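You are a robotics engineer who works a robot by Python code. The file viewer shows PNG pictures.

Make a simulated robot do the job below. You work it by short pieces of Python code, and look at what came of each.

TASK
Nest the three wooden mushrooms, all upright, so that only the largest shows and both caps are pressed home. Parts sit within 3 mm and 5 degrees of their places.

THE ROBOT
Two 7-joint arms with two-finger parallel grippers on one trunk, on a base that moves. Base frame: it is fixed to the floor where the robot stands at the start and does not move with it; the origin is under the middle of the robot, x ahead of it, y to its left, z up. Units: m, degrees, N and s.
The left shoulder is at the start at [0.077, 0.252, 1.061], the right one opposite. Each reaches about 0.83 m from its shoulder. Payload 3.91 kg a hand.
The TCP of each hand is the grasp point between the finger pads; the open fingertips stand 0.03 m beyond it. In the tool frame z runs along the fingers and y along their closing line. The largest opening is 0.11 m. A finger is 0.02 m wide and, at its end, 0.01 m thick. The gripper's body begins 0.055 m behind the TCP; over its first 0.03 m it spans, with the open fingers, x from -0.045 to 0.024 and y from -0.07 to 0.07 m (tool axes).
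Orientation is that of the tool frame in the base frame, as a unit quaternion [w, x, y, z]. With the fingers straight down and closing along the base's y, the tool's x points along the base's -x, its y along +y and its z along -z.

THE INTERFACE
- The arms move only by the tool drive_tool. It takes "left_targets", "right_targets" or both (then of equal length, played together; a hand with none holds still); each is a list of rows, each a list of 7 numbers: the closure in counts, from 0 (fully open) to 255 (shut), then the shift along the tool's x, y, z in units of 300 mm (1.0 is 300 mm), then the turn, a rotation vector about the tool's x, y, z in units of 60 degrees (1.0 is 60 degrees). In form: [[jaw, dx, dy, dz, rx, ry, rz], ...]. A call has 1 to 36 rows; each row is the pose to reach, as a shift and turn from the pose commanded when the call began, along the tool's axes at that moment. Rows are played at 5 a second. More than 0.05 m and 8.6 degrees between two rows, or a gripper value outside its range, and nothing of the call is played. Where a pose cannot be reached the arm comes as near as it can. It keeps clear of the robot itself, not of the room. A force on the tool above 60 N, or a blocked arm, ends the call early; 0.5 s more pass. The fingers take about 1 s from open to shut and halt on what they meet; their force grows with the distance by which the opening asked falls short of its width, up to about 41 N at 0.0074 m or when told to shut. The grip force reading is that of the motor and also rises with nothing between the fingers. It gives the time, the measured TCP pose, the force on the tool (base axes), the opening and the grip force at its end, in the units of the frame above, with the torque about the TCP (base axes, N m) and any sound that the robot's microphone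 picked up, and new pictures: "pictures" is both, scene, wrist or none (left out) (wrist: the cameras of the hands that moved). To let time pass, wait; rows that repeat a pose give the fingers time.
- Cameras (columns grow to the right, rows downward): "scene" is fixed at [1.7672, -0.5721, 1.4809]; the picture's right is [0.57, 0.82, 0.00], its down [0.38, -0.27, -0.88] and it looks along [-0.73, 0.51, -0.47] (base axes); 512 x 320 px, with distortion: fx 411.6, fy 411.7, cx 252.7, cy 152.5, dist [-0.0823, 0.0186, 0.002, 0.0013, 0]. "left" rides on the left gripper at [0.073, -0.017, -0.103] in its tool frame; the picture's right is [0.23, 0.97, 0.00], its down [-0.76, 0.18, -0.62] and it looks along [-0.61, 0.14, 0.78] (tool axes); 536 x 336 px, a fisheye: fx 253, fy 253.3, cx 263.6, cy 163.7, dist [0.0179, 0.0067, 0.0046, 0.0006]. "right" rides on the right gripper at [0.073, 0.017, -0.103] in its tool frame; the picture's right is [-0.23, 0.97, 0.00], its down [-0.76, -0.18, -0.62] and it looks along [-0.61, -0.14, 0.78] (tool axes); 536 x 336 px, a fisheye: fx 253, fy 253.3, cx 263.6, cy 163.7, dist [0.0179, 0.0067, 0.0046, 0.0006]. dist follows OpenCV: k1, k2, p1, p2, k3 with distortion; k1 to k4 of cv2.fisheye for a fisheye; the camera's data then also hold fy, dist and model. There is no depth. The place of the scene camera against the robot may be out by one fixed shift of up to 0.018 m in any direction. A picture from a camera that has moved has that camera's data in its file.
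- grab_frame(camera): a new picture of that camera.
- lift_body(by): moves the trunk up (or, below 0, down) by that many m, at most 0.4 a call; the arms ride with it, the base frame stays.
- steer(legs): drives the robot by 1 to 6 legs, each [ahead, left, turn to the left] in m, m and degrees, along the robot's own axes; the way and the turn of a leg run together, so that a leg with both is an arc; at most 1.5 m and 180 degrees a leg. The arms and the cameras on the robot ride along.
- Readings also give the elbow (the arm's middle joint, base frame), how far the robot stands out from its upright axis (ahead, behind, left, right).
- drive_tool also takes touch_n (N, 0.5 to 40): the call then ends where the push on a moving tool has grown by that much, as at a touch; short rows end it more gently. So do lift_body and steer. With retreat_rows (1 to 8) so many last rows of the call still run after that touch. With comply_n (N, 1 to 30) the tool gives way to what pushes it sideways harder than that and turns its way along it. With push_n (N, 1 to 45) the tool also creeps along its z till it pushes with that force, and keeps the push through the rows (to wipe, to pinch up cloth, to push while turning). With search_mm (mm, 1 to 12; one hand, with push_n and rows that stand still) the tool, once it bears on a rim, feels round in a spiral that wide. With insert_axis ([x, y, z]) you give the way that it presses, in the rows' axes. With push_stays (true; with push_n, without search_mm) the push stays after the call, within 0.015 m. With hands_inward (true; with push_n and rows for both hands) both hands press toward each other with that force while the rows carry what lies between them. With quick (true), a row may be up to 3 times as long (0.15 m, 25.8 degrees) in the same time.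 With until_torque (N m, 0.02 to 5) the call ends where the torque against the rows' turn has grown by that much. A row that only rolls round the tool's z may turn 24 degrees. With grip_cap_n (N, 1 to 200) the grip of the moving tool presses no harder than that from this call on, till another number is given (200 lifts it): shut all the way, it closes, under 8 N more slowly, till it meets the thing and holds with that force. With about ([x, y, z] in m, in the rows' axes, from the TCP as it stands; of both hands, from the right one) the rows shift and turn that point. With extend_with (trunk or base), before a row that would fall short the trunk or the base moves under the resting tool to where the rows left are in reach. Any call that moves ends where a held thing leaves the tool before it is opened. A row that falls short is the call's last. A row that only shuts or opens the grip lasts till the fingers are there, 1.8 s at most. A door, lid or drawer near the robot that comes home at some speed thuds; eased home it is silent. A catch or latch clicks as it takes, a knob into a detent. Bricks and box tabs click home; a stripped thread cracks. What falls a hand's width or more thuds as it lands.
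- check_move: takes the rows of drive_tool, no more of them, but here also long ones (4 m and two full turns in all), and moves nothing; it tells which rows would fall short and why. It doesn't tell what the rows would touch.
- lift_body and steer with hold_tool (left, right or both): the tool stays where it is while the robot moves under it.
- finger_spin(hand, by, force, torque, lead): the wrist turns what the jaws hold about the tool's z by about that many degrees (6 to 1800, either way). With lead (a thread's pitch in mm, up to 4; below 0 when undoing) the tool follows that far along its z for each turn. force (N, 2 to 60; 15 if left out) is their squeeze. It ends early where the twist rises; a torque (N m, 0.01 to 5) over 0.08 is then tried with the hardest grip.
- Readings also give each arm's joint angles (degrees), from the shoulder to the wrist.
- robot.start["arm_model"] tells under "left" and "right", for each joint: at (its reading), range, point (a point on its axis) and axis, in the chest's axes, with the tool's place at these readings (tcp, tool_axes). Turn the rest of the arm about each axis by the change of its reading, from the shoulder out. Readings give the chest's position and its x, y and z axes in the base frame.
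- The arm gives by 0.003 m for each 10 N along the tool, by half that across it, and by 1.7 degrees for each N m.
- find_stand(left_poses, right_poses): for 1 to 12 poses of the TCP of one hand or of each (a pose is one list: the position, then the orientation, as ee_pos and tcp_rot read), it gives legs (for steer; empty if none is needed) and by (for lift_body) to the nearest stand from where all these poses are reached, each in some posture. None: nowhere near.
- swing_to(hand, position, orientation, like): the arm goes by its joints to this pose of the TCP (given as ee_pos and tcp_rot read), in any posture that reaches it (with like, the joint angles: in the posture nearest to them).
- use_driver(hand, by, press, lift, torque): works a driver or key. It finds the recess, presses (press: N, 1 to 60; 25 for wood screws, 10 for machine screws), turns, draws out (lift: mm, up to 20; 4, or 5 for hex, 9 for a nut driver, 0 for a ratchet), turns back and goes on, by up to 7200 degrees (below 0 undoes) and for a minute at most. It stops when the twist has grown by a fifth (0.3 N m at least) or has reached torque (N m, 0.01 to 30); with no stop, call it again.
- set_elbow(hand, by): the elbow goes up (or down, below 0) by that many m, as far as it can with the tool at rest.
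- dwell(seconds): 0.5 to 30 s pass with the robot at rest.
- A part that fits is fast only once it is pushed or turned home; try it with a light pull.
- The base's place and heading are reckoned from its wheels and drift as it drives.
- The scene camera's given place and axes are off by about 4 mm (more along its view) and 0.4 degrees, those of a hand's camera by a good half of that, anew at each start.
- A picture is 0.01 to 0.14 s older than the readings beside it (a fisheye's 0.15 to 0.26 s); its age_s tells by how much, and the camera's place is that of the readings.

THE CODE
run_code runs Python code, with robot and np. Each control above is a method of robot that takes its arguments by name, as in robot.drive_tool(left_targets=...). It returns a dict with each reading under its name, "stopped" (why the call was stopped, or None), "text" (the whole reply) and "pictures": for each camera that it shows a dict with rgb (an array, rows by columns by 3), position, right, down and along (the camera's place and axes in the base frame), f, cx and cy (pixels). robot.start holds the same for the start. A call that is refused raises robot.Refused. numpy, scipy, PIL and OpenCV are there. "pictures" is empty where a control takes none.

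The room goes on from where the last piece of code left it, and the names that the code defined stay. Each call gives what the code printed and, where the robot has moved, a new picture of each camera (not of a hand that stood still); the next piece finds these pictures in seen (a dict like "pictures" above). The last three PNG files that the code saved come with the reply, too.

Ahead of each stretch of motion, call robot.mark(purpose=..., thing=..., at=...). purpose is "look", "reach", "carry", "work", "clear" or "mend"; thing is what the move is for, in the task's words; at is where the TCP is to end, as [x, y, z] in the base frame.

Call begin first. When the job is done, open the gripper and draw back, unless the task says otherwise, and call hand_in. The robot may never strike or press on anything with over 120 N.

Request:
begin()

```text
The code runs in /workdir/runs/start0.
clock: 0.0
left_ee_pos: [0.4005, 0.1622, 1.0065]
left_tcp_rot: [0.001, 0.0, 1.0, 0.0]
left_contact_force: [0.8, -0.4, 0.4]
left_ft_torque: [-0.01, 0.01, 0.0]
left_gripper_width: 0.11
left_finger_force: 0.0
left_joint angles: [122.5, 39.3, -64.0, 122.4, 104.8, -111.7, 86.0]
left_elbow: [0.3528, 0.442, 1.0767]
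right_ee_pos: [0.3919, -0.182, 1.0772]
right_tcp_rot: [0.0, -0.001, 1.0, 0.0]
right_contact_force: [0.5, -0.6, 0.0]
right_ft_torque: [0.01, -0.01, 0.0]
right_gripper_width: 0.1099
right_finger_force: 0.1
right_joint angles: [133.1, 41.3, -63.0, 118.0, -64.8, 115.2, -95.6]
right_elbow: [0.3368, -0.4516, 1.1228]
trunk travel left (down, up): [-0.324, 0.19]
robot x, y, heading: [0.0042, -0.0007, 0.2]
stands out: [0.451, 0.312, 0.516, 0.526]
chest position: [0.0605, -0.0002, 1.0714]
chest axes: [[0.8452, 0.0, -0.5345], [0.0, 1.0, 0.0], [0.5345, 0.0, 0.8452]]
at 0 s; pictures: scene, right, left
```

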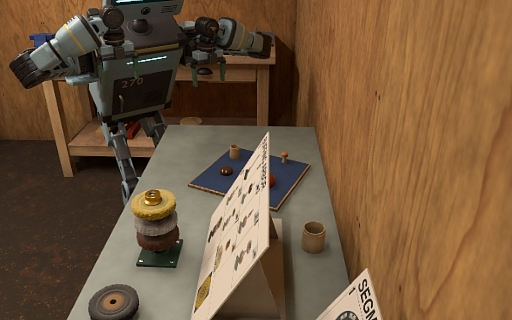

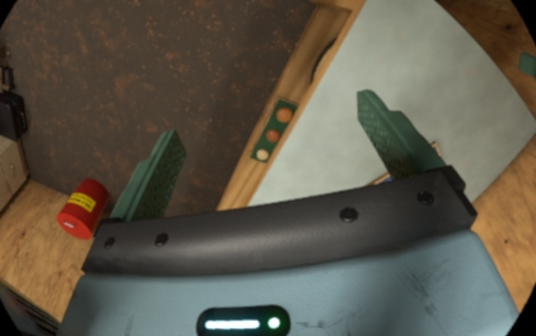

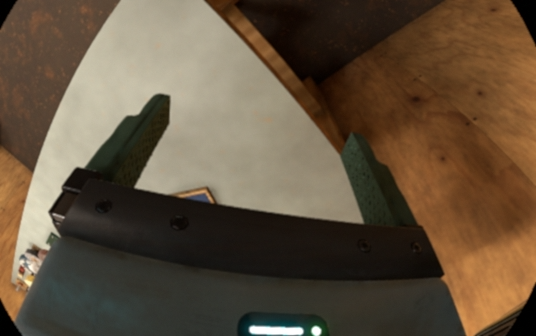

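```python
import cv2, json
from PIL import Image
s=robot.start
for k,v in s.items():
    if k not in('pictures','text'): print(k,v)
for c,p in s['pictures'].items():
    print(c,{k:v for k,v in p.items() if k!='rgb'})
im=s['pictures']['scene']['rgb']
Image.fromarray(im).resize((1536,960),Image.LANCZOS).save('a.png')
Image.fromarray(im[125:225,175:335]).resize((1440,900),Image.BICUBIC).save('b.png')
```

```text
stopped None
clock 0.0
left_ee_pos [0.4005, 0.1622, 1.0065]
left_tcp_rot [0.001, 0.0, 1.0, 0.0]
left_contact_force [0.8, -0.4, 0.4]
left_ft_torque [-0.01, 0.01, 0.0]
left_gripper_width 0.11
left_finger_force 0.0
left_joint angles [122.5, 39.3, -64.0, 122.4, 104.8, -111.7, 86.0]
left_elbow [0.3528, 0.442, 1.0767]
right_ee_pos [0.3919, -0.182, 1.0772]
right_tcp_rot [0.0, -0.001, 1.0, 0.0]
right_contact_force [0.5, -0.6, 0.0]
right_ft_torque [0.01, -0.01, 0.0]
right_gripper_width 0.1099
right_finger_force 0.1
right_joint angles [133.1, 41.3, -63.0, 118.0, -64.8, 115.2, -95.6]
right_elbow [0.3368, -0.4516, 1.1228]
trunk travel left (down, up) [-0.324, 0.19]
robot x, y, heading [0.0042, -0.0007, 0.2]
stands out [0.451, 0.312, 0.516, 0.526]
chest position [0.0605, -0.0002, 1.0714]
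chest axes [[0.8452, 0.0, -0.5345], [0.0, 1.0, 0.0], [0.5345, 0.0, 0.8452]]
arm_model {'left': {'at': [122.45, 39.32, -64.01, 122.38, 104.78, -111.72, 85.96], 'range': [[-66.0, 170.0], [-23.0, 147.0], [-147.0, 147.0], [2.0, 144.0], [-164.0, 164.0], [-115.0, 115.0], [-172.0, 172.0]], 'point': [[0.02, 0.182, 0.0], [0.02, 0.252, 0.0], [0.0852, 0.3153, 0.0414], [0.2446, 0.442, 0.1584], [0.2511, 0.3558, 0.214], [0.2214, 0.1623, 0.2867], [0.2508, 0.1622, 0.2402]], 'axis': [[0.0, -1.0, 0.0], [-0.5366, 0.0, 0.8438], [-0.6528, -0.6337, -0.4151], [0.7166, -0.3389, -0.6095], [0.1422, 0.9266, -0.348], [-0.843, -0.0709, -0.5332], [-0.5346, 0.0001, 0.8451]], 'slides': [False, False, False, False, False, False, False], 'tcp': [0.323, 0.1622, 0.1261], 'tool_axes': [[-0.8451, -0.0003, -0.5346], [-0.0002, 1.0, -0.0003], [0.5346, -0.0001, -0.8451]]}, 'right': {'at': [133.12, 41.28, -63.0, 117.95, -64.84, 115.16, -95.64], 'range': [[-66.0, 170.0], [-23.0, 147.0], [-147.0, 147.0], [2.0, 144.0], [-164.0, 164.0], [-115.0, 115.0], [-172.0, 172.0]], 'point': [[0.02, -0.182, 0.0], [0.02, -0.252, 0.0], [0.0748, -0.3179, 0.0513], [0.2061, -0.4515, 0.193], [0.2074, -0.371, 0.2569], [0.1756, -0.1828, 0.3419], [0.205, -0.1828, 0.2954]], 'axis': [[0.0, -1.0, 0.0], [0.6835, 0.0, -0.7299], [0.5486, -0.6597, 0.5137], [-0.8276, -0.3412, 0.4456], [-0.1522, 0.9007, 0.4069], [-0.8408, 0.0984, -0.5323], [0.5349, 0.0, -0.8449]], 'slides': [False, False, False, False, False, False, False], 'tcp': [0.2772, -0.1828, 0.1813], 'tool_axes': [[-0.8449, 0.0001, -0.5349], [0.0, 1.0, 0.0001], [0.5349, 0.0, -0.8449]]}}
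scene {'position': array([ 1.7672, -0.5721,  1.4809]), 'right': array([0.5717, 0.8205, 0.    ]), 'down': array([ 0.3821, -0.2662, -0.8849]), 'along': array([-0.7261,  0.5059, -0.4657]), 'f': 411.6, 'cx': 252.7, 'cy': 152.5, 'fy': 411.7, 'dist': array([-0.0823,  0.0186,  0.002 ,  0.0013,  0.    ]), 'model': 'radial', 'age_s': 0.047}
right {'position': array([ 0.3187, -0.1662,  1.1796]), 'right': array([0.2276, 0.9737, 0.001 ]), 'down': array([ 0.7625, -0.1788,  0.6219]), 'along': array([ 0.6057, -0.1408, -0.7831]), 'f': 253.0, 'cx': 263.6, 'cy': 163.7, 'fy': 253.3, 'dist': array([0.0179, 0.0067, 0.0046, 0.0006]), 'model': 'fisheye', 'age_s': 0.256}
left {'position': array([0.3278, 0.1455, 1.1093]), 'right': array([-2.272e-01,  9.739e-01,  4.000e-04]), 'down': array([0.7621, 0.1776, 0.6227]), 'along': array([ 0.6062,  0.1418, -0.7825]), 'f': 253.0, 'cx': 263.6, 'cy': 163.7, 'fy': 253.3, 'dist': array([0.0179, 0.0067, 0.0046, 0.0006]), 'model': 'fisheye', 'age_s': 0.16}
at 0 s; pictures: a.png, b.png
```

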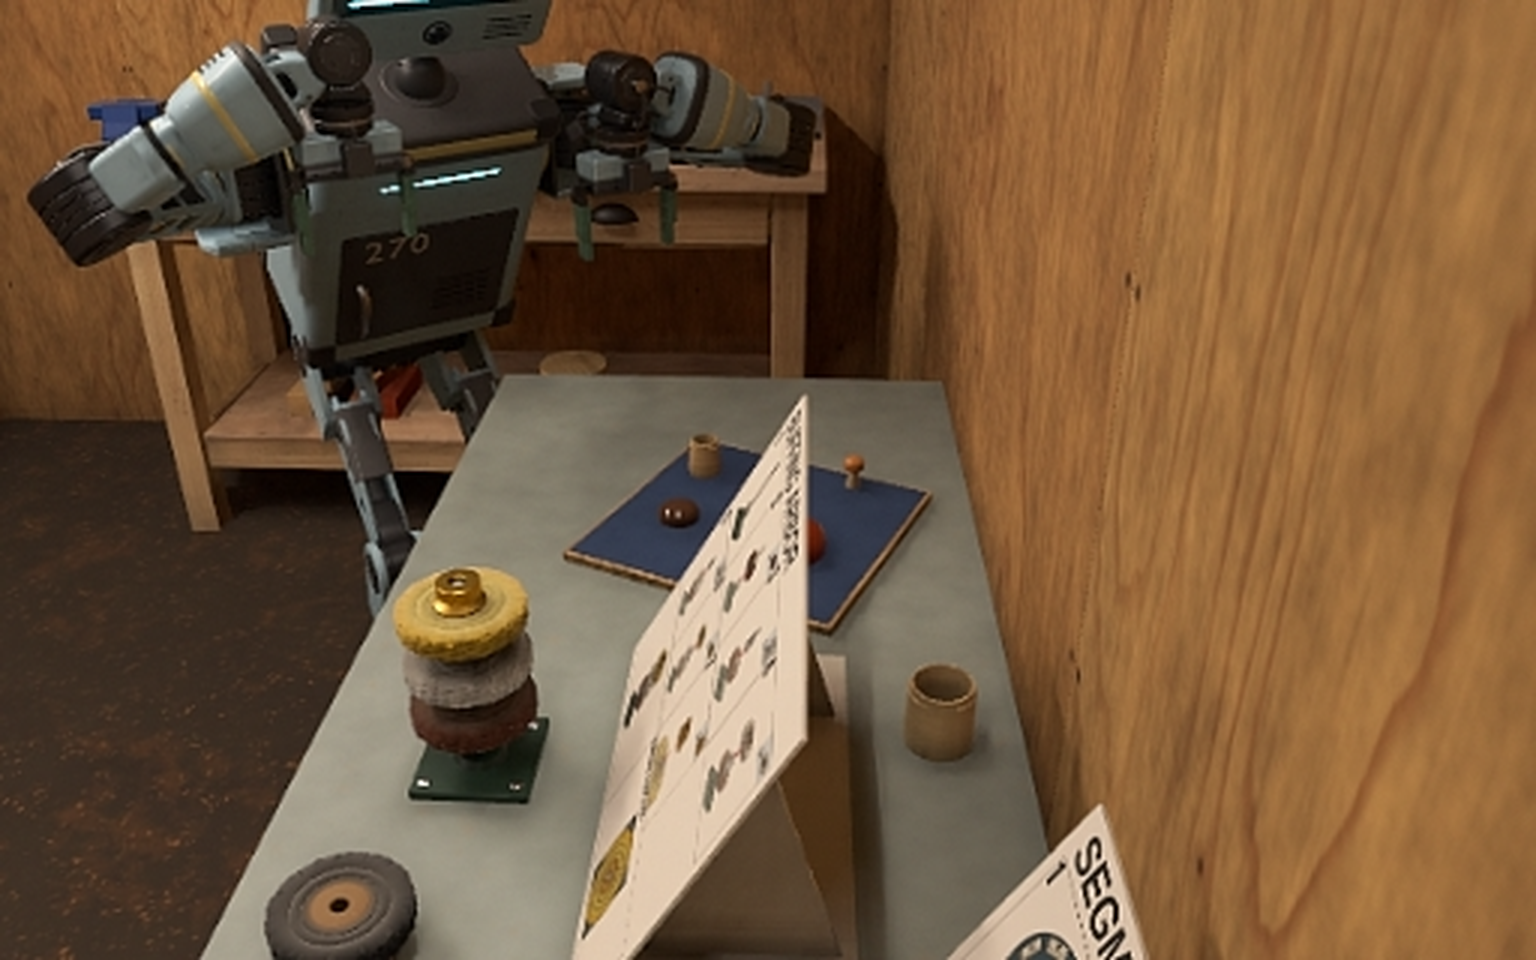

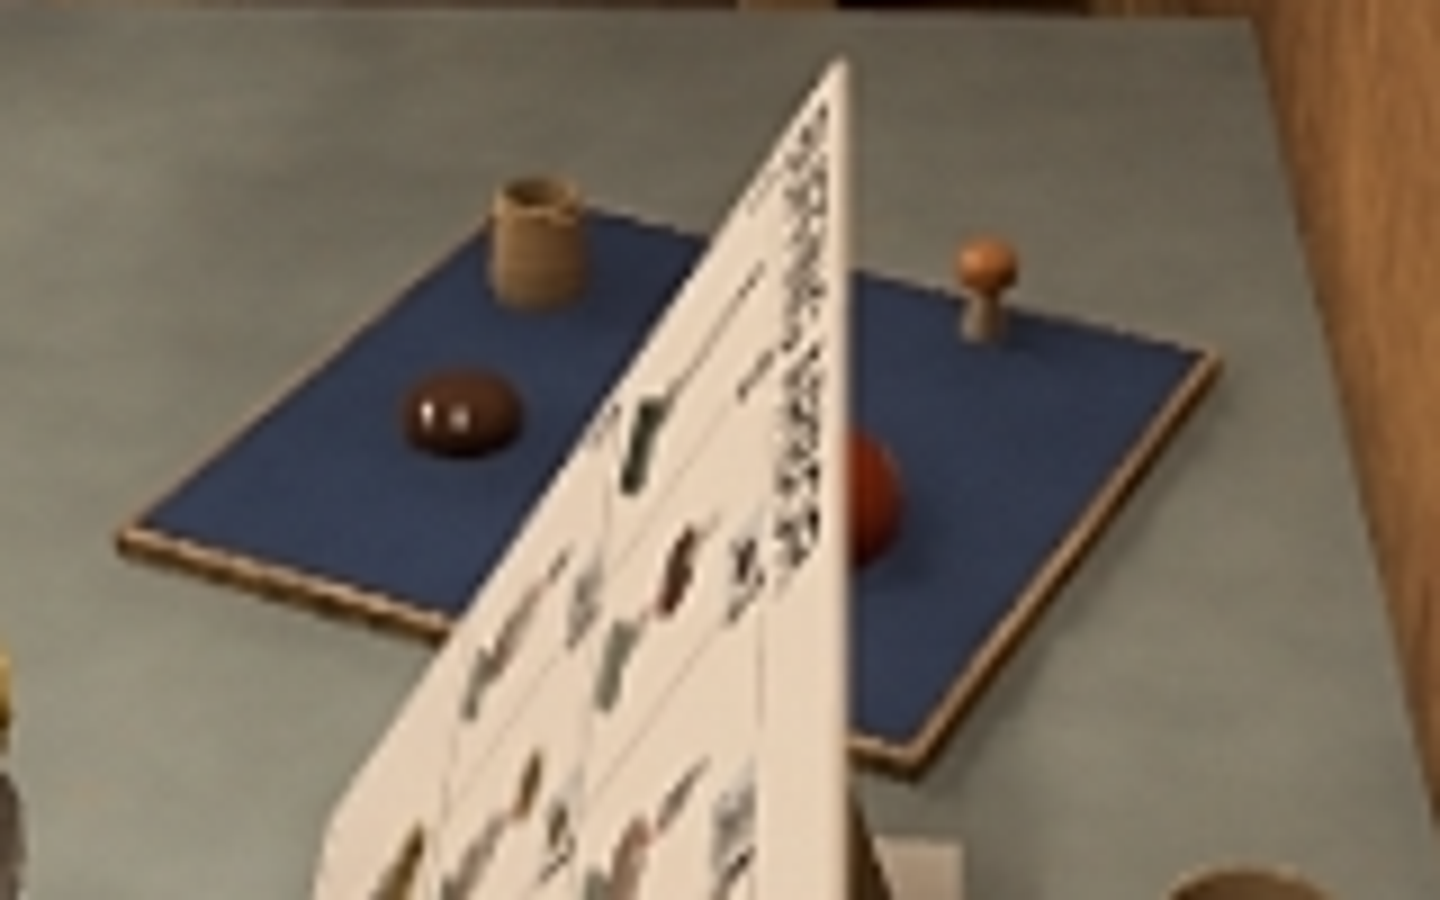

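```python
from scipy.spatial.transform import Rotation as Rot
def ray(p,u,v):
    K=np.array([[p['f'],0,p['cx']],[0,p.get('fy',p['f']),p['cy']],[0,0,1.]])
    pt=np.array([[[u,v]]],float)
    if p.get('model')=='fisheye': n=cv2.fisheye.undistortPoints(pt,K,np.array(p['dist'],float))[0,0]
    else: n=cv2.undistortPoints(pt,K,np.array(p['dist'],float))[0,0]
    d=n[0]*np.array(p['right'])+n[1]*np.array(p['down'])+np.array(p['along'])
    return np.array(p['position'],float),d/np.linalg.norm(d)
def proj(p,X):
    X=np.atleast_2d(np.array(X,float))-p['position']
    c=np.stack([X@p['right'],X@p['down'],X@p['along']],1)
    k=p['dist']
    if p.get('model')=='fisheye':
        r=np.hypot(c[:,0],c[:,1]); th=np.arctan2(r,c[:,2])
        td=th*(1+k[0]*th**2+k[1]*th**4+k[2]*th**6+k[3]*th**8)
        x=c[:,0]/np.maximum(r,1e-12)*td; y=c[:,1]/np.maximum(r,1e-12)*td
    else:
        a=c[:,0]/c[:,2]; b=c[:,1]/c[:,2]; r2=a*a+b*b; q=1+k[0]*r2+k[1]*r2**2+k[4]*r2**3
        x=a*q+2*k[2]*a*b+k[3]*(r2+2*a*a); y=b*q+k[2]*(r2+2*b*b)+2*k[3]*a*b
    return np.stack([p['f']*x+p['cx'],p.get('fy',p['f'])*y+p['cy']],1)
def onz(p,u,v,z):
    o,d=ray(p,u,v); return o+d*(z-o[2])/d[2]
def tri(obs):
    A=np.zeros((3,3));b=np.zeros(3);rs=[ray(*o) for o in obs]
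    for o,d in rs:
        M=np.eye(3)-np.outer(d,d);A+=M;b+=M@o
    X=np.linalg.solve(A,b)
    return X,[float(np.linalg.norm(np.cross(X-o,d))) for o,d in rs]
def crop(p,x0,y0,x1,y1,s,name,grid=True,gain=1.0):
    im=p['rgb'] if isinstance(p,dict) else p
    c=np.clip(im[y0:y1,x0:x1].astype(float)*gain,0,255).astype(np.uint8)
    c=cv2.resize(c,None,fx=s,fy=s,interpolation=cv2.INTER_CUBIC)
    if grid:
        st=10 if s>=6 else 20 if s>=3 else 50
        for x in range((x0//st+1)*st,x1,st):
            X=int((x-x0+.5)*s); cv2.line(c,(X,0),(X,8),(255,255,0),1); cv2.putText(c,str(x),(X-12,20),0,.4,(255,255,0),1)
        for y in range((y0//st+1)*st,y1,st):
            Y=int((y-y0+.5)*s); cv2.line(c,(0,Y),(8,Y),(255,255,0),1); cv2.putText(c,str(y),(10,Y+4),0,.4,(255,255,0),1)
    Image.fromarray(c).save(name)
P0=s['pictures']
crop(P0['left'],0,0,536,336,3,'a.png'); crop(P0['right'],0,0,536,336,3,'b.png')
print(tri([(P0['scene'],238,147),(P0['left'],208,187)]))
print(tri([(P0['scene'],314,127),(P0['right'],535,131)]))
```

```text
(array([0.6450439 , 0.13086211, 0.80230567]), [0.012445603595848911, 0.012445603595848833])
(array([0.67047325, 0.49064318, 0.80036346]), [0.003060386059354, 0.0030603860593538565])
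at 0 s; pictures: a.png, b.png
```

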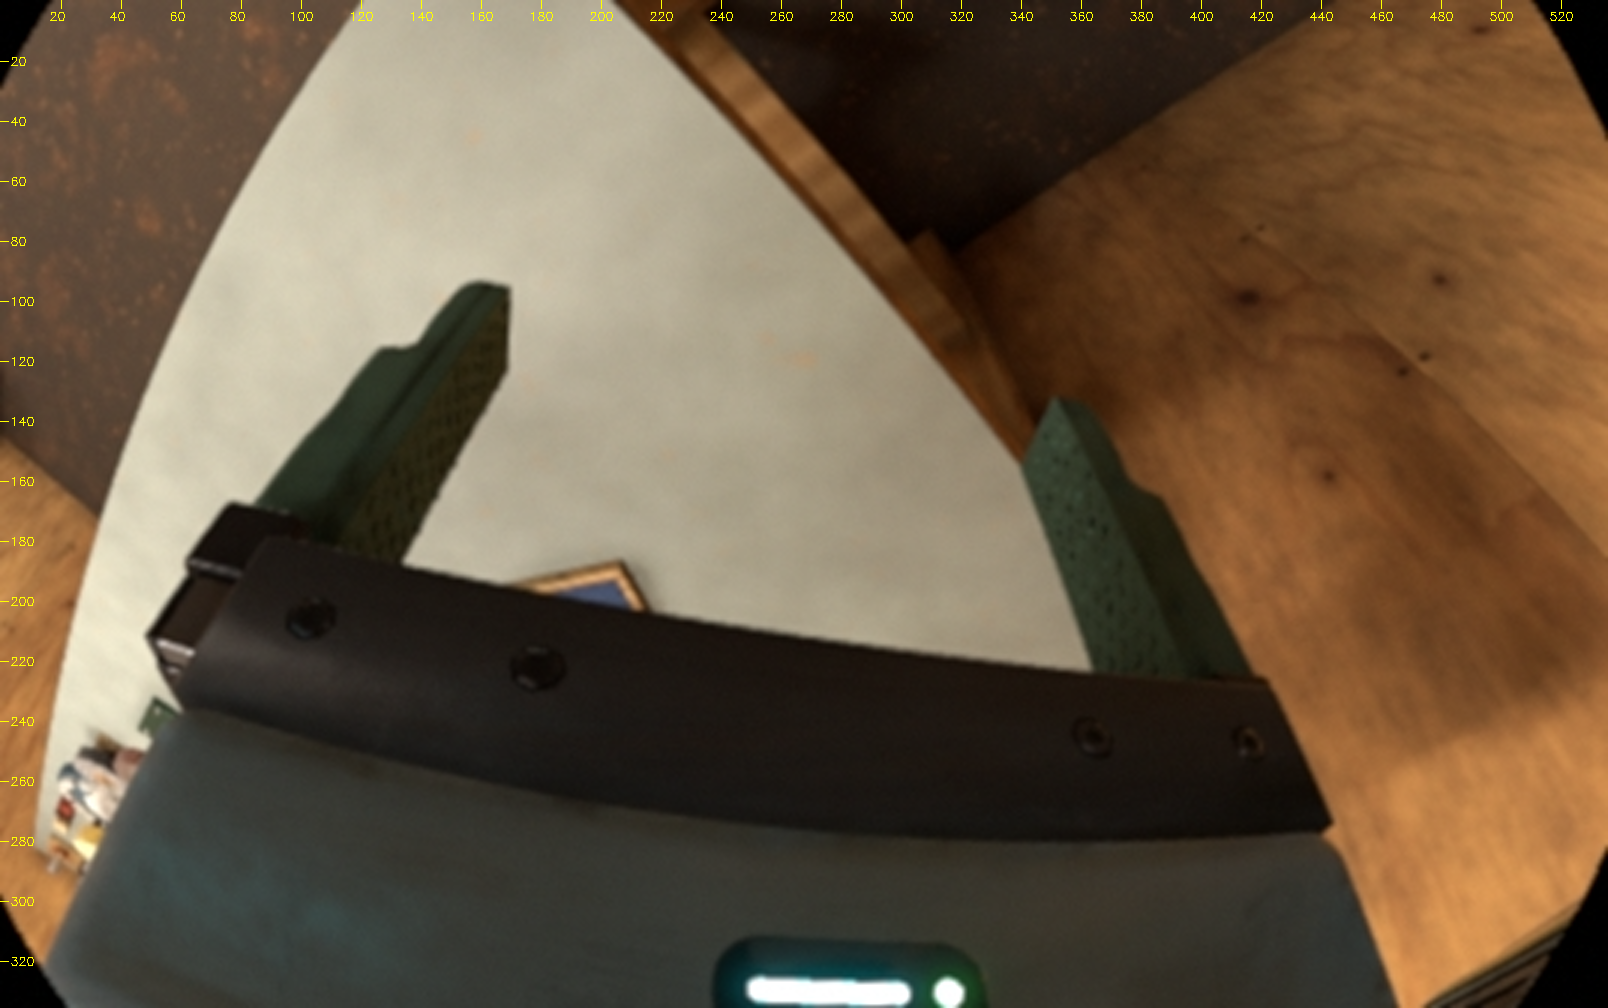

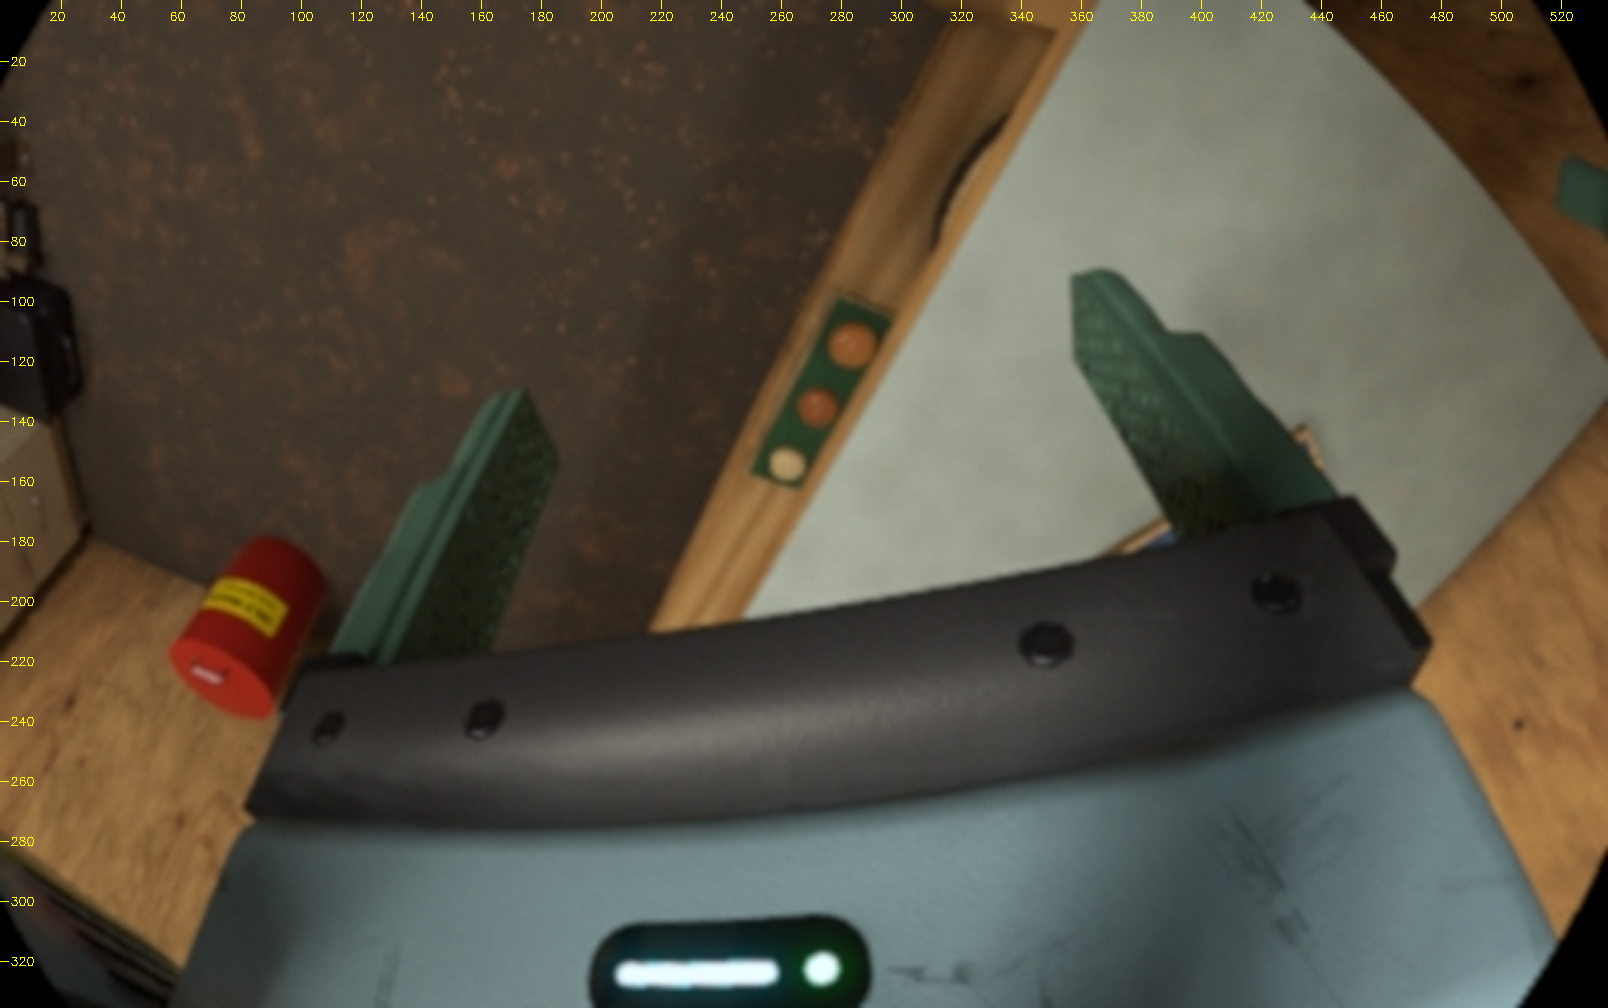

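```python
print(tri([(P0['right'],434,141.5),(P0['left'],207,187)]))
X,_=tri([(P0['right'],434,141.5),(P0['left'],207,187)]); print(proj(P0['scene'],X))
S=P0['scene']
fr=[robot.grab_frame(camera='scene') for i in range(8)]
print(fr[0].keys())
av=np.mean([f['pictures']['scene']['rgb'].astype(float) for f in fr],0)
Sav=av.astype(np.uint8)
crop(Sav,180,125,330,220,10,'a.png',gain=1.4)
crop(Sav,190,190,390,320,7,'b.png',gain=1.4)
for z in (0.76,0.78,0.80):
    print(z)
    for n,(u,v) in dict(mid=(234.5,157),brown=(226,172),small=(284,162),red=(267,183),big=(313,246),c1=(188,184.5),c2=(310.5,164),c3=(276.5,209),t1=(167.5,125),t2=(314,127),t3=(67,319),t4=(348,280),sg=(281,218),wheel=(159,254)).items():
        print('  ',n,onz(S,u,v,z).round(3))
```

```text
(array([0.63098186, 0.11892462, 0.80712776]), [0.0008185592966795786, 0.0008185592966794274])
[[229.87279917 146.45371304]]
dict_keys(['stopped', 'text', 'taken', 'pictures'])
0.76
   mid [0.634 0.136 0.76 ]
   brown [0.709 0.053 0.76 ]
   small [0.768 0.262 0.76 ]
   red [0.847 0.126 0.76 ]
   big [1.168 0.039 0.76 ]
   c1 [ 0.707 -0.092  0.76 ]
   c2 [0.834 0.33  0.76 ]
   c3 [0.981 0.062 0.76 ]
   t1 [0.222 0.055 0.76 ]
   t2 [0.601 0.56  0.76 ]
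   t3 [ 1.047 -0.56   0.76 ]
   t4 [1.308 0.025 0.76 ]
   sg [1.023 0.046 0.76 ]
   wheel [ 0.965 -0.308  0.76 ]
0.78
   mid [0.665 0.116 0.78 ]
   brown [0.738 0.035 0.78 ]
   small [0.796 0.238 0.78 ]
   red [0.873 0.107 0.78 ]
   big [1.185 0.022 0.78 ]
   c1 [ 0.736 -0.106  0.78 ]
   c2 [0.86  0.305 0.78 ]
   c3 [1.003 0.045 0.78 ]
   t1 [0.265 0.037 0.78 ]
   t2 [0.633 0.528 0.78 ]
   t3 [ 1.067 -0.561  0.78 ]
   t4 [1.321 0.008 0.78 ]
   sg [1.044 0.029 0.78 ]
   wheel [ 0.988 -0.315  0.78 ]
0.8
   mid [0.697 0.096 0.8  ]
   brown [0.768 0.018 0.8  ]
   small [0.823 0.215 0.8  ]
   red [0.898 0.088 0.8  ]
   big [1.201 0.005 0.8  ]
   c1 [ 0.766 -0.119  0.8  ]
   c2 [0.885 0.28  0.8  ]
   c3 [1.024 0.027 0.8  ]
   t1 [0.308 0.02  0.8  ]
   t2 [0.666 0.497 0.8  ]
   t3 [ 1.087 -0.561  0.8  ]
   t4 [ 1.333 -0.008  0.8  ]
   sg [1.065 0.011 0.8  ]
   wheel [ 1.01  -0.323  0.8  ]
at 0 s; pictures: a.png, b.png
```

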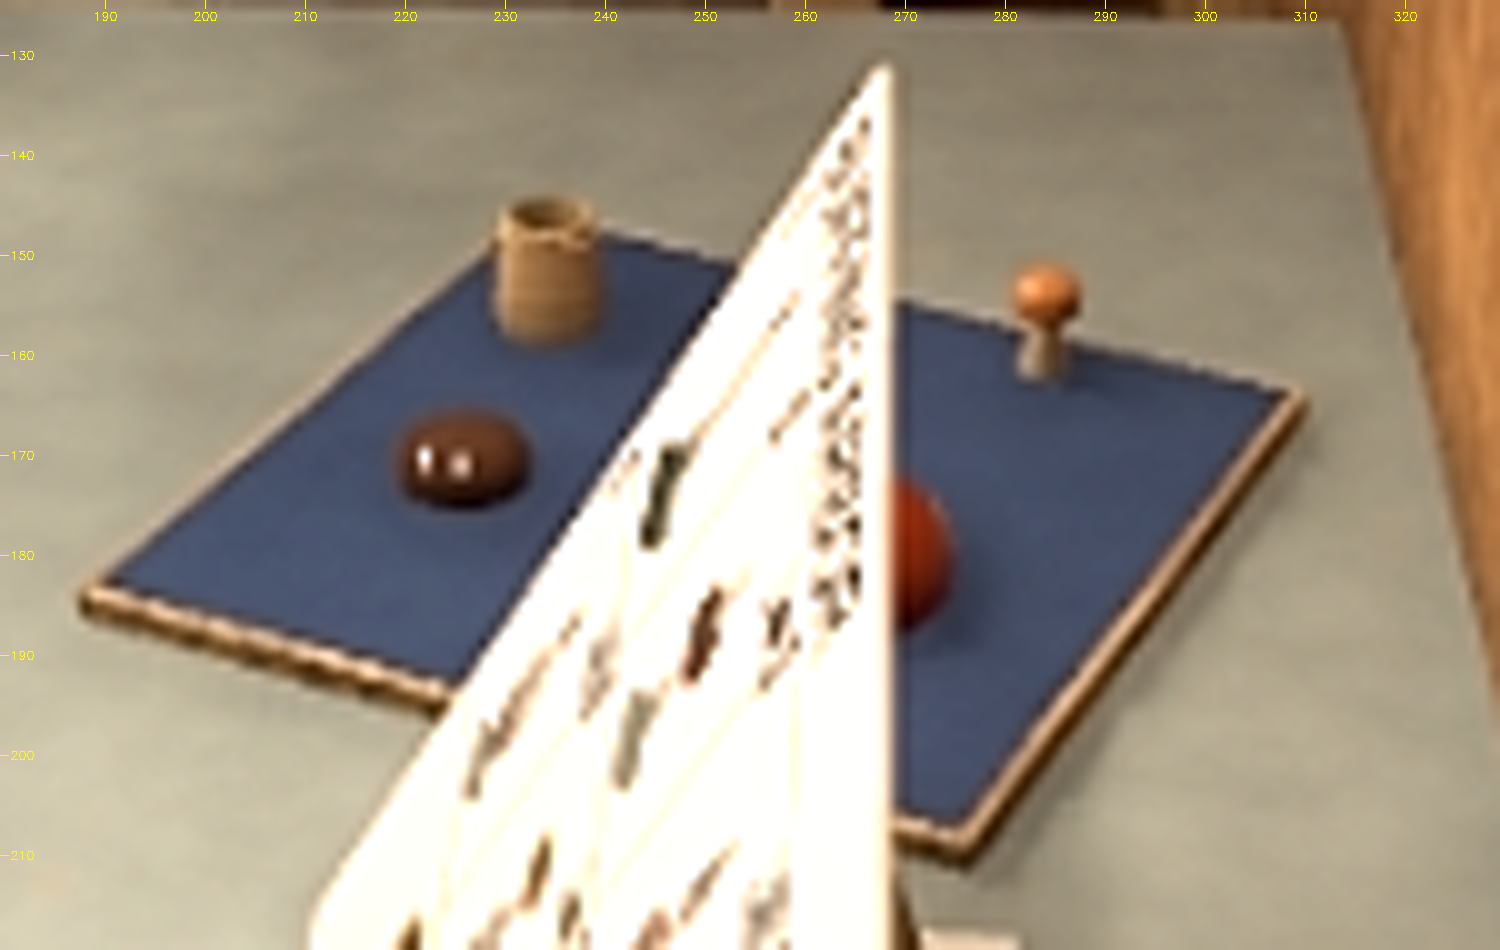

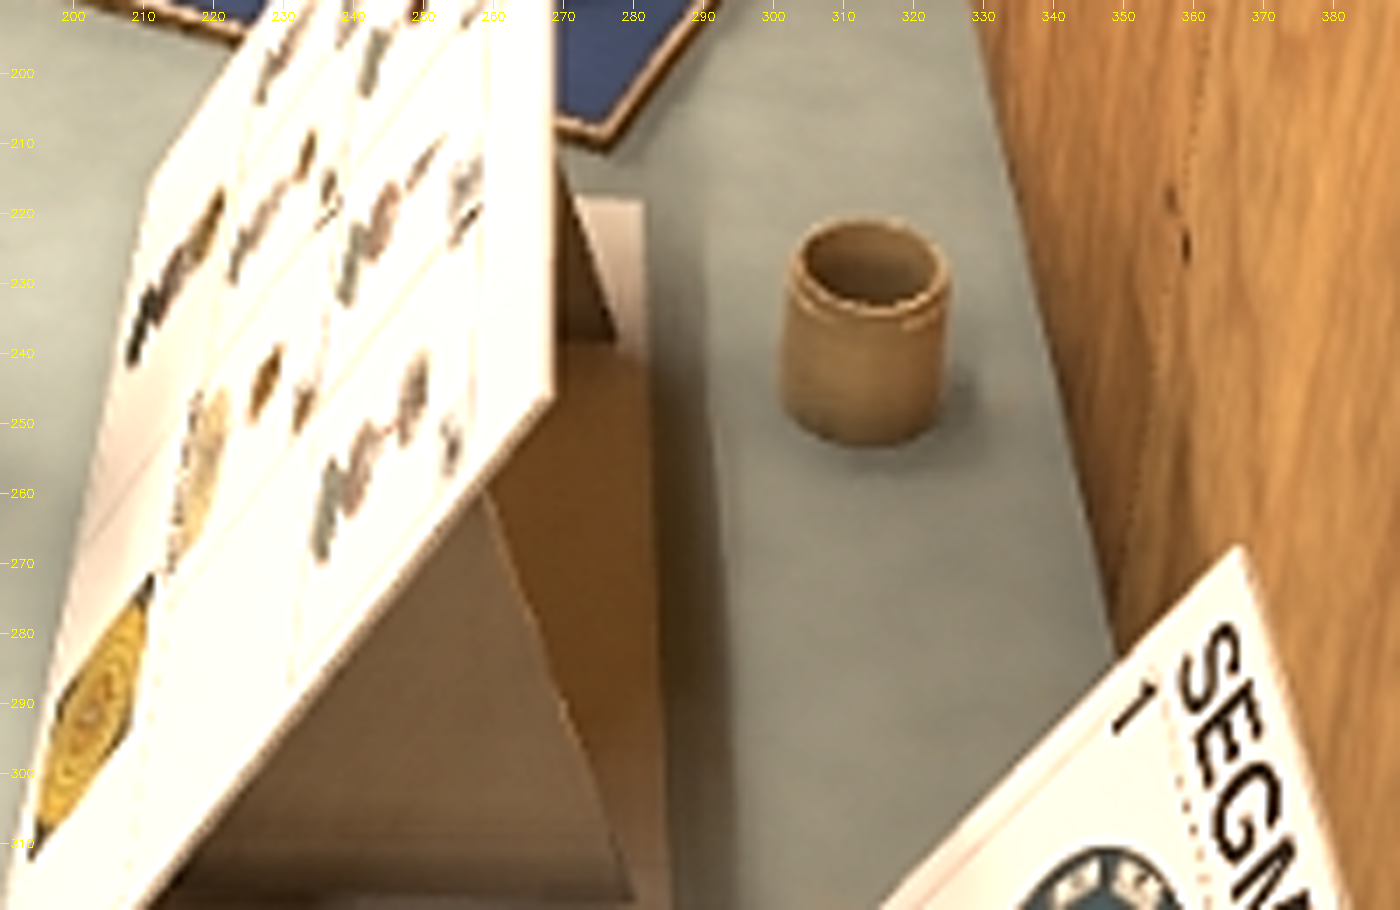

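```python
def Rtool(yaw,tilt=0,roll=0):
    # fingers down; yaw = heading of the hand's "forward" (tool -x); tilt>0 points fingers forward
    R0=np.array([[-1,0,0],[0,1,0],[0,0,-1.]])
    return Rot.from_euler('z',yaw,degrees=True).as_matrix()@Rot.from_euler('y',-tilt,degrees=True).as_matrix()@R0@Rot.from_euler('z',roll,degrees=True).as_matrix()
def q_of(R):
    q=Rot.from_matrix(R).as_quat(); return [float(q[3]),float(q[0]),float(q[1]),float(q[2])]
def R_of(q): return Rot.from_quat([q[1],q[2],q[3],q[0]]).as_matrix()
def pose(p,R): return [float(x) for x in p]+q_of(R)
pts=dict(mid=(0.70,0.096),brown=(0.775,0.015),small=(0.83,0.21),red=(0.9,0.085),big=(1.2,0.005))
def fs(**k):
    try:
        r=robot.find_stand(**k); return r['text']
    except robot.Refused as e: return 'REF '+str(e)
for hand in('left','right'):
    print(hand,'mat',fs(**{hand+'_poses':[pose([*pts[n],0.85],Rtool(53)) for n in('mid','brown','small','red')]}))
    for t in (0,30,60):
        print(hand,'big',t,fs(**{hand+'_poses':[pose([*pts['big'],0.86],Rtool(53,t))]}))
R_=P0['right']
for z in (0.8,):
    for uv in [(248,205),(300,113),(366,0),(445,0),(535,120),(535,133),(474,202)]: print(uv,onz(R_,*uv,z).round(3))
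    for uv in [(116,0),(33,172),(12,280),(205,0),(340,153)]: print('L',uv,onz(P0['left'],*uv,z).round(3))
for z in (0.1,0.2,0.3):
    for uv in [(216,210),(260,110),(316,0)]: print(z,uv,onz(R_,*uv,z).round(3))
crop(Sav,0,0,256,220,5,'a.png',gain=1.8)
```

```text
left mat legs: [[0.3, -0.3, 0.0], [0.0, 0.0, -15.0]]
by: 0.0
left big 0 legs: [[0.6, -0.45, 0.0], [0.0, 0.0, -15.0]]
by: 0.0
left big 30 legs: [[0.6, -0.45, 0.0]]
by: 0.0
left big 60 legs: [[0.525, -0.375, 0.0]]
by: 0.0
right mat legs: [[0.3, 0.375, 0.0]]
by: 0.0
right big 0 legs: [[0.525, -0.375, 0.0], [0.0, 0.0, 90.0]]
by: 0.0
right big 30 legs: [[0.45, -0.3, 0.0], [0.0, 0.0, 60.0]]
by: -0.1
right big 60 legs: [[0.45, -0.3, 0.0], [0.0, 0.0, 60.0]]
by: 0.0
(248, 205) [ 0.719 -0.295  0.8  ]
(300, 113) [ 0.52 -0.15  0.8 ]
(366, 0) [ 0.353 -0.022  0.8  ]
(445, 0) [0.357 0.119 0.8  ]
(535, 120) [0.632 0.464 0.8  ]
(535, 133) [0.676 0.489 0.8  ]
(474, 202) [0.894 0.336 0.8  ]
L (116, 0) [ 0.359 -0.033  0.8  ]
L (33, 172) [ 0.706 -0.289  0.8  ]
L (12, 280) [ 1.815 -1.106  0.8  ]
L (205, 0) [0.35  0.082 0.8  ]
L (340, 153) [0.52  0.313 0.8  ]
0.1 (216, 210) [ 1.459 -0.751  0.1  ]
0.1 (260, 110) [ 0.835 -0.303  0.1  ]
0.1 (316, 0) [0.39  0.033 0.1  ]
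0.2 (216, 210) [ 1.353 -0.697  0.2  ]
0.2 (260, 110) [ 0.787 -0.291  0.2  ]
0.2 (316, 0) [0.384 0.014 0.2  ]
0.3 (216, 210) [ 1.247 -0.643  0.3  ]
0.3 (260, 110) [ 0.739 -0.278  0.3  ]
0.3 (316, 0) [ 0.377 -0.004  0.3  ]
at 0 s; pictures: scene, a.png
```

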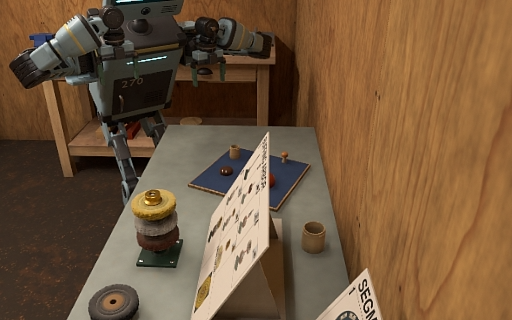

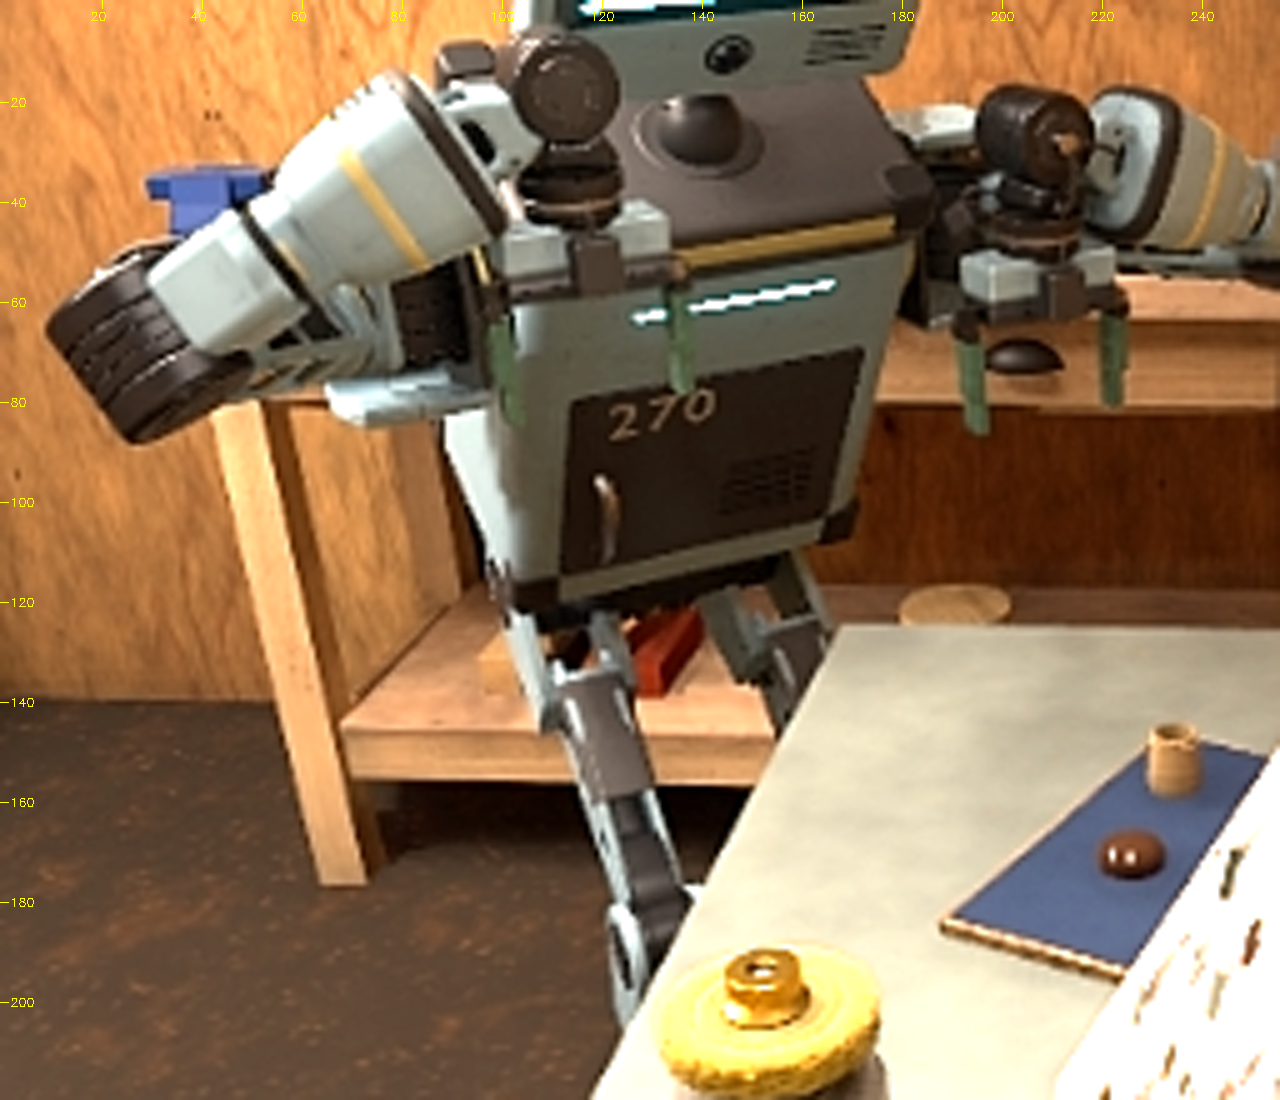

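```python
th=np.radians(-36.4); EA=np.array([np.cos(th),np.sin(th),0]); EB=np.array([-np.sin(th),np.cos(th),0]); O=np.array([0.305,0.012,0])
def ab(X): X=np.array(X,float); return np.array([(X-O)@EA,(X-O)@EB,X[2]])
def xy(a,b,z): return O+a*EA+b*EB+np.array([0,0,z])
def ona(p,u,v,a):
    o,d=ray(p,u,v); return o+d*(a-(o-O)@EA)/(d@EA)
for n,uv in dict(sbf=(211,216),sbn=(191,319),bb=(281,218),bbn=(285,319),big=(313,245),te=(314,127),te2=(348,280),t1=(167.5,125),t3=(67,319),wh=(159,254),mid=(234.5,156.5),brown=(226,172),small=(284,161.5),red=(265,183)).items(): print(n,ab(onz(S,*uv,0.8)).round(3))
a0=ab(onz(S,211,216,0.8))[0]
T=ona(S,268,131,a0); print('top far',ab(T).round(3),T.round(3)); print('top near',ab(onz(S,268.5,247,T[2])).round(3))
print('wheel top',ab(ona(S,153,191,0.767)).round(3))
print('sign2',ab(onz(S,366,268,T[2])).round(3))
print('robot',ab([0,0,0]))
for uv in [(190,320),(0,0)]: pass
print('red can',onz(R_,95,190,0).round(2),ab(onz(R_,95,190,0)).round(2),'case',ab(onz(R_,20,120,0)).round(2))
for hand in('left','right'):
  for yaw in (0,25,53):
    print(hand,yaw,'all',fs(**{hand+'_poses':[pose([*pts[n],0.87],Rtool(yaw)) for n in pts]}))
```

```text
sbf [0.608 0.258 0.8  ]
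sbn [0.956 0.257 0.8  ]
bb [0.612 0.45  0.8  ]
bbn [0.951 0.447 0.8  ]
big [0.722 0.527 0.8  ]
te [0.002 0.604 0.8  ]
te2 [0.84  0.594 0.8  ]
t1 [-0.002  0.008  0.8  ]
t3 [0.969 0.003 0.8  ]
wh [0.766 0.149 0.8  ]
mid [0.262 0.3   0.8  ]
brown [0.369 0.28  0.8  ]
small [0.293 0.471 0.8  ]
red [0.433 0.407 0.8  ]
top far [0.608 0.41  1.059] [ 1.038 -0.018  1.059]
top near [1.033 0.409 1.059]
wheel top [0.767 0.156 0.983]
sign2 [1.076 0.549 1.059]
robot [-0.23837158 -0.19065149  0.        ]
red can [ 1.19 -1.7   0.  ] [ 1.73 -0.86  0.  ] case [ 1.3  -1.52  0.  ]
left 0 all legs: [[0.675, -0.525, 0.0]]
by: 0.0
left 25 all legs: [[0.675, -0.525, 0.0]]
by: 0.0
left 53 all legs: [[0.675, -0.525, 0.0]]
by: 0.0
right 0 all legs: [[0.525, -0.375, 0.0], [0.0, 0.0, 90.0]]
by: 0.0
right 25 all legs: [[0.525, -0.375, 0.0], [0.0, 0.0, 90.0]]
by: 0.0
right 53 all legs: [[0.525, -0.375, 0.0], [0.0, 0.0, 90.0]]
by: 0.0
at 0 s; pictures: scene
```

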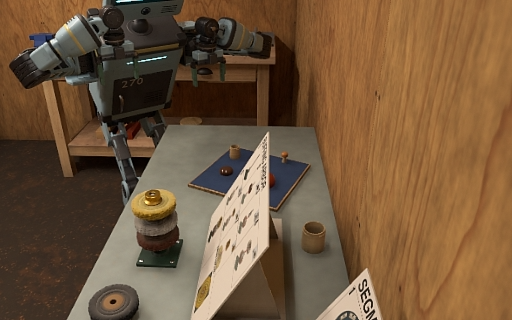

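```python
from scipy.optimize import least_squares
AM=s['arm_model']['left']
def fk(q,AM=AM):
    R=np.eye(3);t=np.zeros(3);P=[]
    for i in range(7):
        p=np.array(AM['point'][i]);a=np.array(AM['axis'][i]);a=a/np.linalg.norm(a)
        P.append(R@p+t)
        Ri=Rot.from_rotvec(a*np.radians(q[i]-AM['at'][i])).as_matrix()
        t=R@(p-Ri@p)+t;R=R@Ri
    return R@np.array(AM['tcp'])+t,R@np.array(AM['tool_axes']).T,np.array(P)
Cp0=np.array(s['chest position']);CR0=np.array(s['chest axes']).T
p,R,P=fk(AM['at']);print(CR0@p+Cp0,(CR0@R).round(2))
lo,hi=np.array(AM['range']).T
def ik(pw,Rw,Cp,CR,q0):
    pc=CR.T@(pw-Cp);Rc=CR.T@Rw
    def f(q):
        p,R,_=fk(q);return np.r_[(p-pc)*1000,np.degrees(Rot.from_matrix(R.T@Rc).as_rotvec())*3,0.02*(q-q0)]
    r=least_squares(f,np.clip(q0,lo+.5,hi-.5),bounds=(lo,hi));return r.x,np.linalg.norm(r.fun[:6])
def stand(a,b,h):
    Rz=Rot.from_euler('z',h,degrees=True).as_matrix();return xy(a,b,0)+Rz@Cp0,Rz@CR0
for st in [(0.33,-0.22,0),(0.40,-0.22,12),(0.48,-0.22,25)]:
    Cp,CR=stand(*st);print(st,xy(*st[:2],0).round(3))
    q=np.array(AM['at'])
    for n,a,b,z,yaw,t in [('up',.4,.3,1.0,20,0),('small',.293,.471,.86,30,0),('mid',.262,.3,.88,30,0),('midup',.262,.3,.96,30,0),('brown',.369,.28,.835,30,0),('red',.433,.407,.84,30,0),('pre',.55,.5,.9,-20,45),('big',.72,.527,.84,-20,45),('put',.42,.30,.845,0,45),('put2',.32,.42,.845,20,45)]:
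        q,e=ik(xy(a,b,z),Rtool(yaw,t),Cp,CR,q);P=fk(q)[2]@CR.T+Cp
        print('  ',n,q.round(0),round(e,1),'sh',ab(P[1]).round(2),'el',ab(P[3]).round(2),'wr',ab(P[5]).round(2))
```

```text
[0.40090005 0.162      1.00533622] [[-1. -0.  0.]
 [-0.  1. -0.]
 [-0. -0. -1.]]
(0.33, -0.22, 0) [ 0.44  -0.361  0.   ]
   up [ 120.   80.  -61.  127.  106. -111.   70.] 0.0 sh [0.24 0.03 1.06] el [0.12 0.34 1.07] wr [0.4  0.3  1.19]
   small [107.  96. -78. 103.  91. -86.  37.] 0.0 sh [0.24 0.03 1.06] el [0.04 0.29 1.07] wr [0.29 0.47 1.05]
   mid [109. 116. -78. 141.  93. -85.  56.] 0.0 sh [0.24 0.03 1.06] el [-0.03  0.21  1.09] wr [0.26 0.3  1.07]
   midup [ 114.  114.  -64.  138.  106. -100.   56.] 0.0 sh [0.24 0.03 1.06] el [-0.03  0.22  1.09] wr [0.26 0.3  1.15]
   brown [101.  91. -77. 139.  84. -84.  78.] 0.0 sh [0.24 0.03 1.06] el [0.06 0.31 1.06] wr [0.37 0.28 1.03]
   red [105.  78. -75. 108.  86. -89.  60.] 0.0 sh [0.24 0.03 1.06] el [0.13 0.34 1.04] wr [0.43 0.41 1.03]
   pre [102.  77. -70.  97.  86. -46.  -1.] 0.0 sh [0.24 0.03 1.06] el [0.14 0.34 1.03] wr [0.42 0.46 1.03]
   big [105.  44. -73.  60.  83. -43.  -8.] 0.0 sh [0.24 0.03 1.06] el [0.32 0.35 0.99] wr [0.59 0.49 0.97]
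   put [ 83. 101. -76. 144.  35. -42.  67.] 29.6 sh [0.24 0.03 1.06] el [0.03 0.28 1.09] wr [0.31 0.26 0.98]
   put2 [ 88. 114. -84. 137.  28. -41.  80.] 0.0 sh [0.24 0.03 1.06] el [-0.02  0.23  1.12] wr [0.25 0.31 0.98]
(0.4, -0.22, 12) [ 0.496 -0.402  0.   ]
   up [ 119.   72.  -60.  125.  105. -112.   63.] 0.0 sh [0.26 0.01 1.06] el [0.12 0.31 1.07] wr [0.4  0.3  1.19]
   small [104.  84. -72.  98.  88. -90.  31.] 0.0 sh [0.26 0.01 1.06] el [0.06 0.27 1.05] wr [0.29 0.47 1.05]
   mid [106. 106. -74. 136.  93. -87.  49.] 0.0 sh [0.26 0.01 1.06] el [-0.02  0.18  1.09] wr [0.26 0.3  1.07]
   midup [ 112.  104.  -62.  134.  104. -101.   50.] 0.0 sh [0.26 0.01 1.06] el [-0.02  0.19  1.08] wr [0.26 0.3  1.15]
   brown [100.  84. -74. 136.  84. -87.  70.] 0.0 sh [0.26 0.01 1.06] el [0.06 0.27 1.04] wr [0.37 0.28 1.03]
   red [105.  68. -73. 105.  84. -92.  54.] 0.0 sh [0.26 0.01 1.06] el [0.14 0.31 1.02] wr [0.43 0.41 1.03]
   pre [ 99.  65. -64.  93.  87. -51.  -8.] 0.0 sh [0.26 0.01 1.06] el [0.15 0.32 1.01] wr [0.42 0.46 1.03]
   big [104.  33. -68.  57.  82. -47. -15.] 0.0 sh [0.26 0.01 1.06] el [0.33 0.32 0.98] wr [0.59 0.49 0.97]
   put [ 86.  95. -76. 144.  38. -42.  58.] 16.4 sh [0.26 0.01 1.06] el [0.02 0.23 1.07] wr [0.31 0.24 0.98]
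   put2 [ 88. 105. -79. 132.  37. -38.  66.] 0.0 sh [0.26 0.01 1.06] el [-0.01  0.19  1.1 ] wr [0.25 0.31 0.98]
(0.48, -0.22, 25) [ 0.561 -0.45   0.   ]
   up [ 118.   64.  -60.  120.  102. -113.   53.] 0.0 sh [ 0.3  -0.03  1.06] el [0.12 0.25 1.06] wr [0.4  0.3  1.19]
   small [106.  70. -70.  88.  84. -94.  22.] 0.0 sh [ 0.3  -0.03  1.06] el [0.1  0.23 1.03] wr [0.29 0.47 1.05]
   mid [105.  95. -72. 128.  92. -90.  39.] 0.0 sh [ 0.3  -0.03  1.06] el [0.   0.13 1.07] wr [0.26 0.3  1.07]
   midup [ 113.   93.  -63.  126.  101. -104.   40.] 0.0 sh [ 0.3  -0.03  1.06] el [0.01 0.14 1.07] wr [0.26 0.3  1.15]
   brown [100.  76. -73. 131.  83. -90.  59.] 0.0 sh [ 0.3  -0.03  1.06] el [0.07 0.21 1.03] wr [0.37 0.28 1.03]
   red [106.  58. -74.  99.  82. -94.  45.] 0.0 sh [ 0.3  -0.03  1.06] el [0.16 0.27 1.01] wr [0.43 0.41 1.03]
   pre [ 99.  52. -60.  86.  89. -57. -19.] 0.0 sh [ 0.3  -0.03  1.06] el [0.18 0.27 0.99] wr [0.42 0.46 1.03]
   big [104.  21. -65.  50.  84. -51. -26.] 0.0 sh [ 0.3  -0.03  1.06] el [0.36 0.28 0.97] wr [0.59 0.49 0.97]
   put [ 90.  90. -78. 142.  43. -42.  46.] 0.0 sh [ 0.3  -0.03  1.06] el [0.02 0.15 1.05] wr [0.31 0.22 0.98]
   put2 [ 91.  94. -76. 124.  51. -37.  45.] 0.0 sh [ 0.3  -0.03  1.06] el [0.01 0.13 1.07] wr [0.25 0.31 0.98]
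at 0 s; pictures: none, as the robot has not moved
```

```python
LOG=[]
def show(r):
    for k in ('stopped','clock','left_ee_pos','left_tcp_rot','left_contact_force','left_ft_torque','left_gripper_width','left_finger_force','left_joint angles','left_elbow','robot x, y, heading','chest position'):
        if k in r: print(k,r[k])
robot.mark(purpose='reach',thing='the wooden mushrooms',at=[0.85,-0.16,1.007])
r=robot.steer(legs=[[0.447,-0.452,12]]); print(r['text'])
```

```text
clock: 5.0
left_ee_pos: [0.4602, 0.1108, 1.0064]
left_tcp_rot: [0.0, -0.014, 1.0, 0.0]
left_contact_force: [-0.1, 1.0, 0.7]
left_ft_torque: [0.0, 0.01, -0.01]
left_gripper_width: 0.11
left_finger_force: 0.1
left_joint angles: [122.5, 39.3, -64.0, 122.4, 104.8, -111.7, 86.0]
left_elbow: [0.4031, 0.3885, 1.0736]
right_ee_pos: [0.4598, -0.2346, 1.0775]
right_tcp_rot: [0.0, -0.014, 1.0, 0.0]
right_contact_force: [-0.1, -0.7, -0.9]
right_ft_torque: [-0.01, 0.03, -0.02]
right_gripper_width: 0.1099
right_finger_force: 0.1
right_joint angles: [133.1, 41.3, -63.0, 118.0, -64.8, 115.2, -95.6]
right_elbow: [0.4147, -0.5034, 1.1278]
trunk travel left (down, up): [-0.324, 0.19]
robot x, y, heading: [0.0638, -0.0629, 1.7]
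stands out: [0.451, 0.312, 0.516, 0.526]
chest position: [0.1235, -0.0618, 1.0711]
chest axes: [[0.8448, 0.0239, -0.5345], [-0.0283, 0.9996, 0.0], [0.5343, 0.0151, 0.8452]]
stops so far: 1
stopped in leg 1: the robot was blocked (the scanner: something stands in the base's way); the commanded pose is now the measured one
at 5 s; pictures: scene, right, left
```

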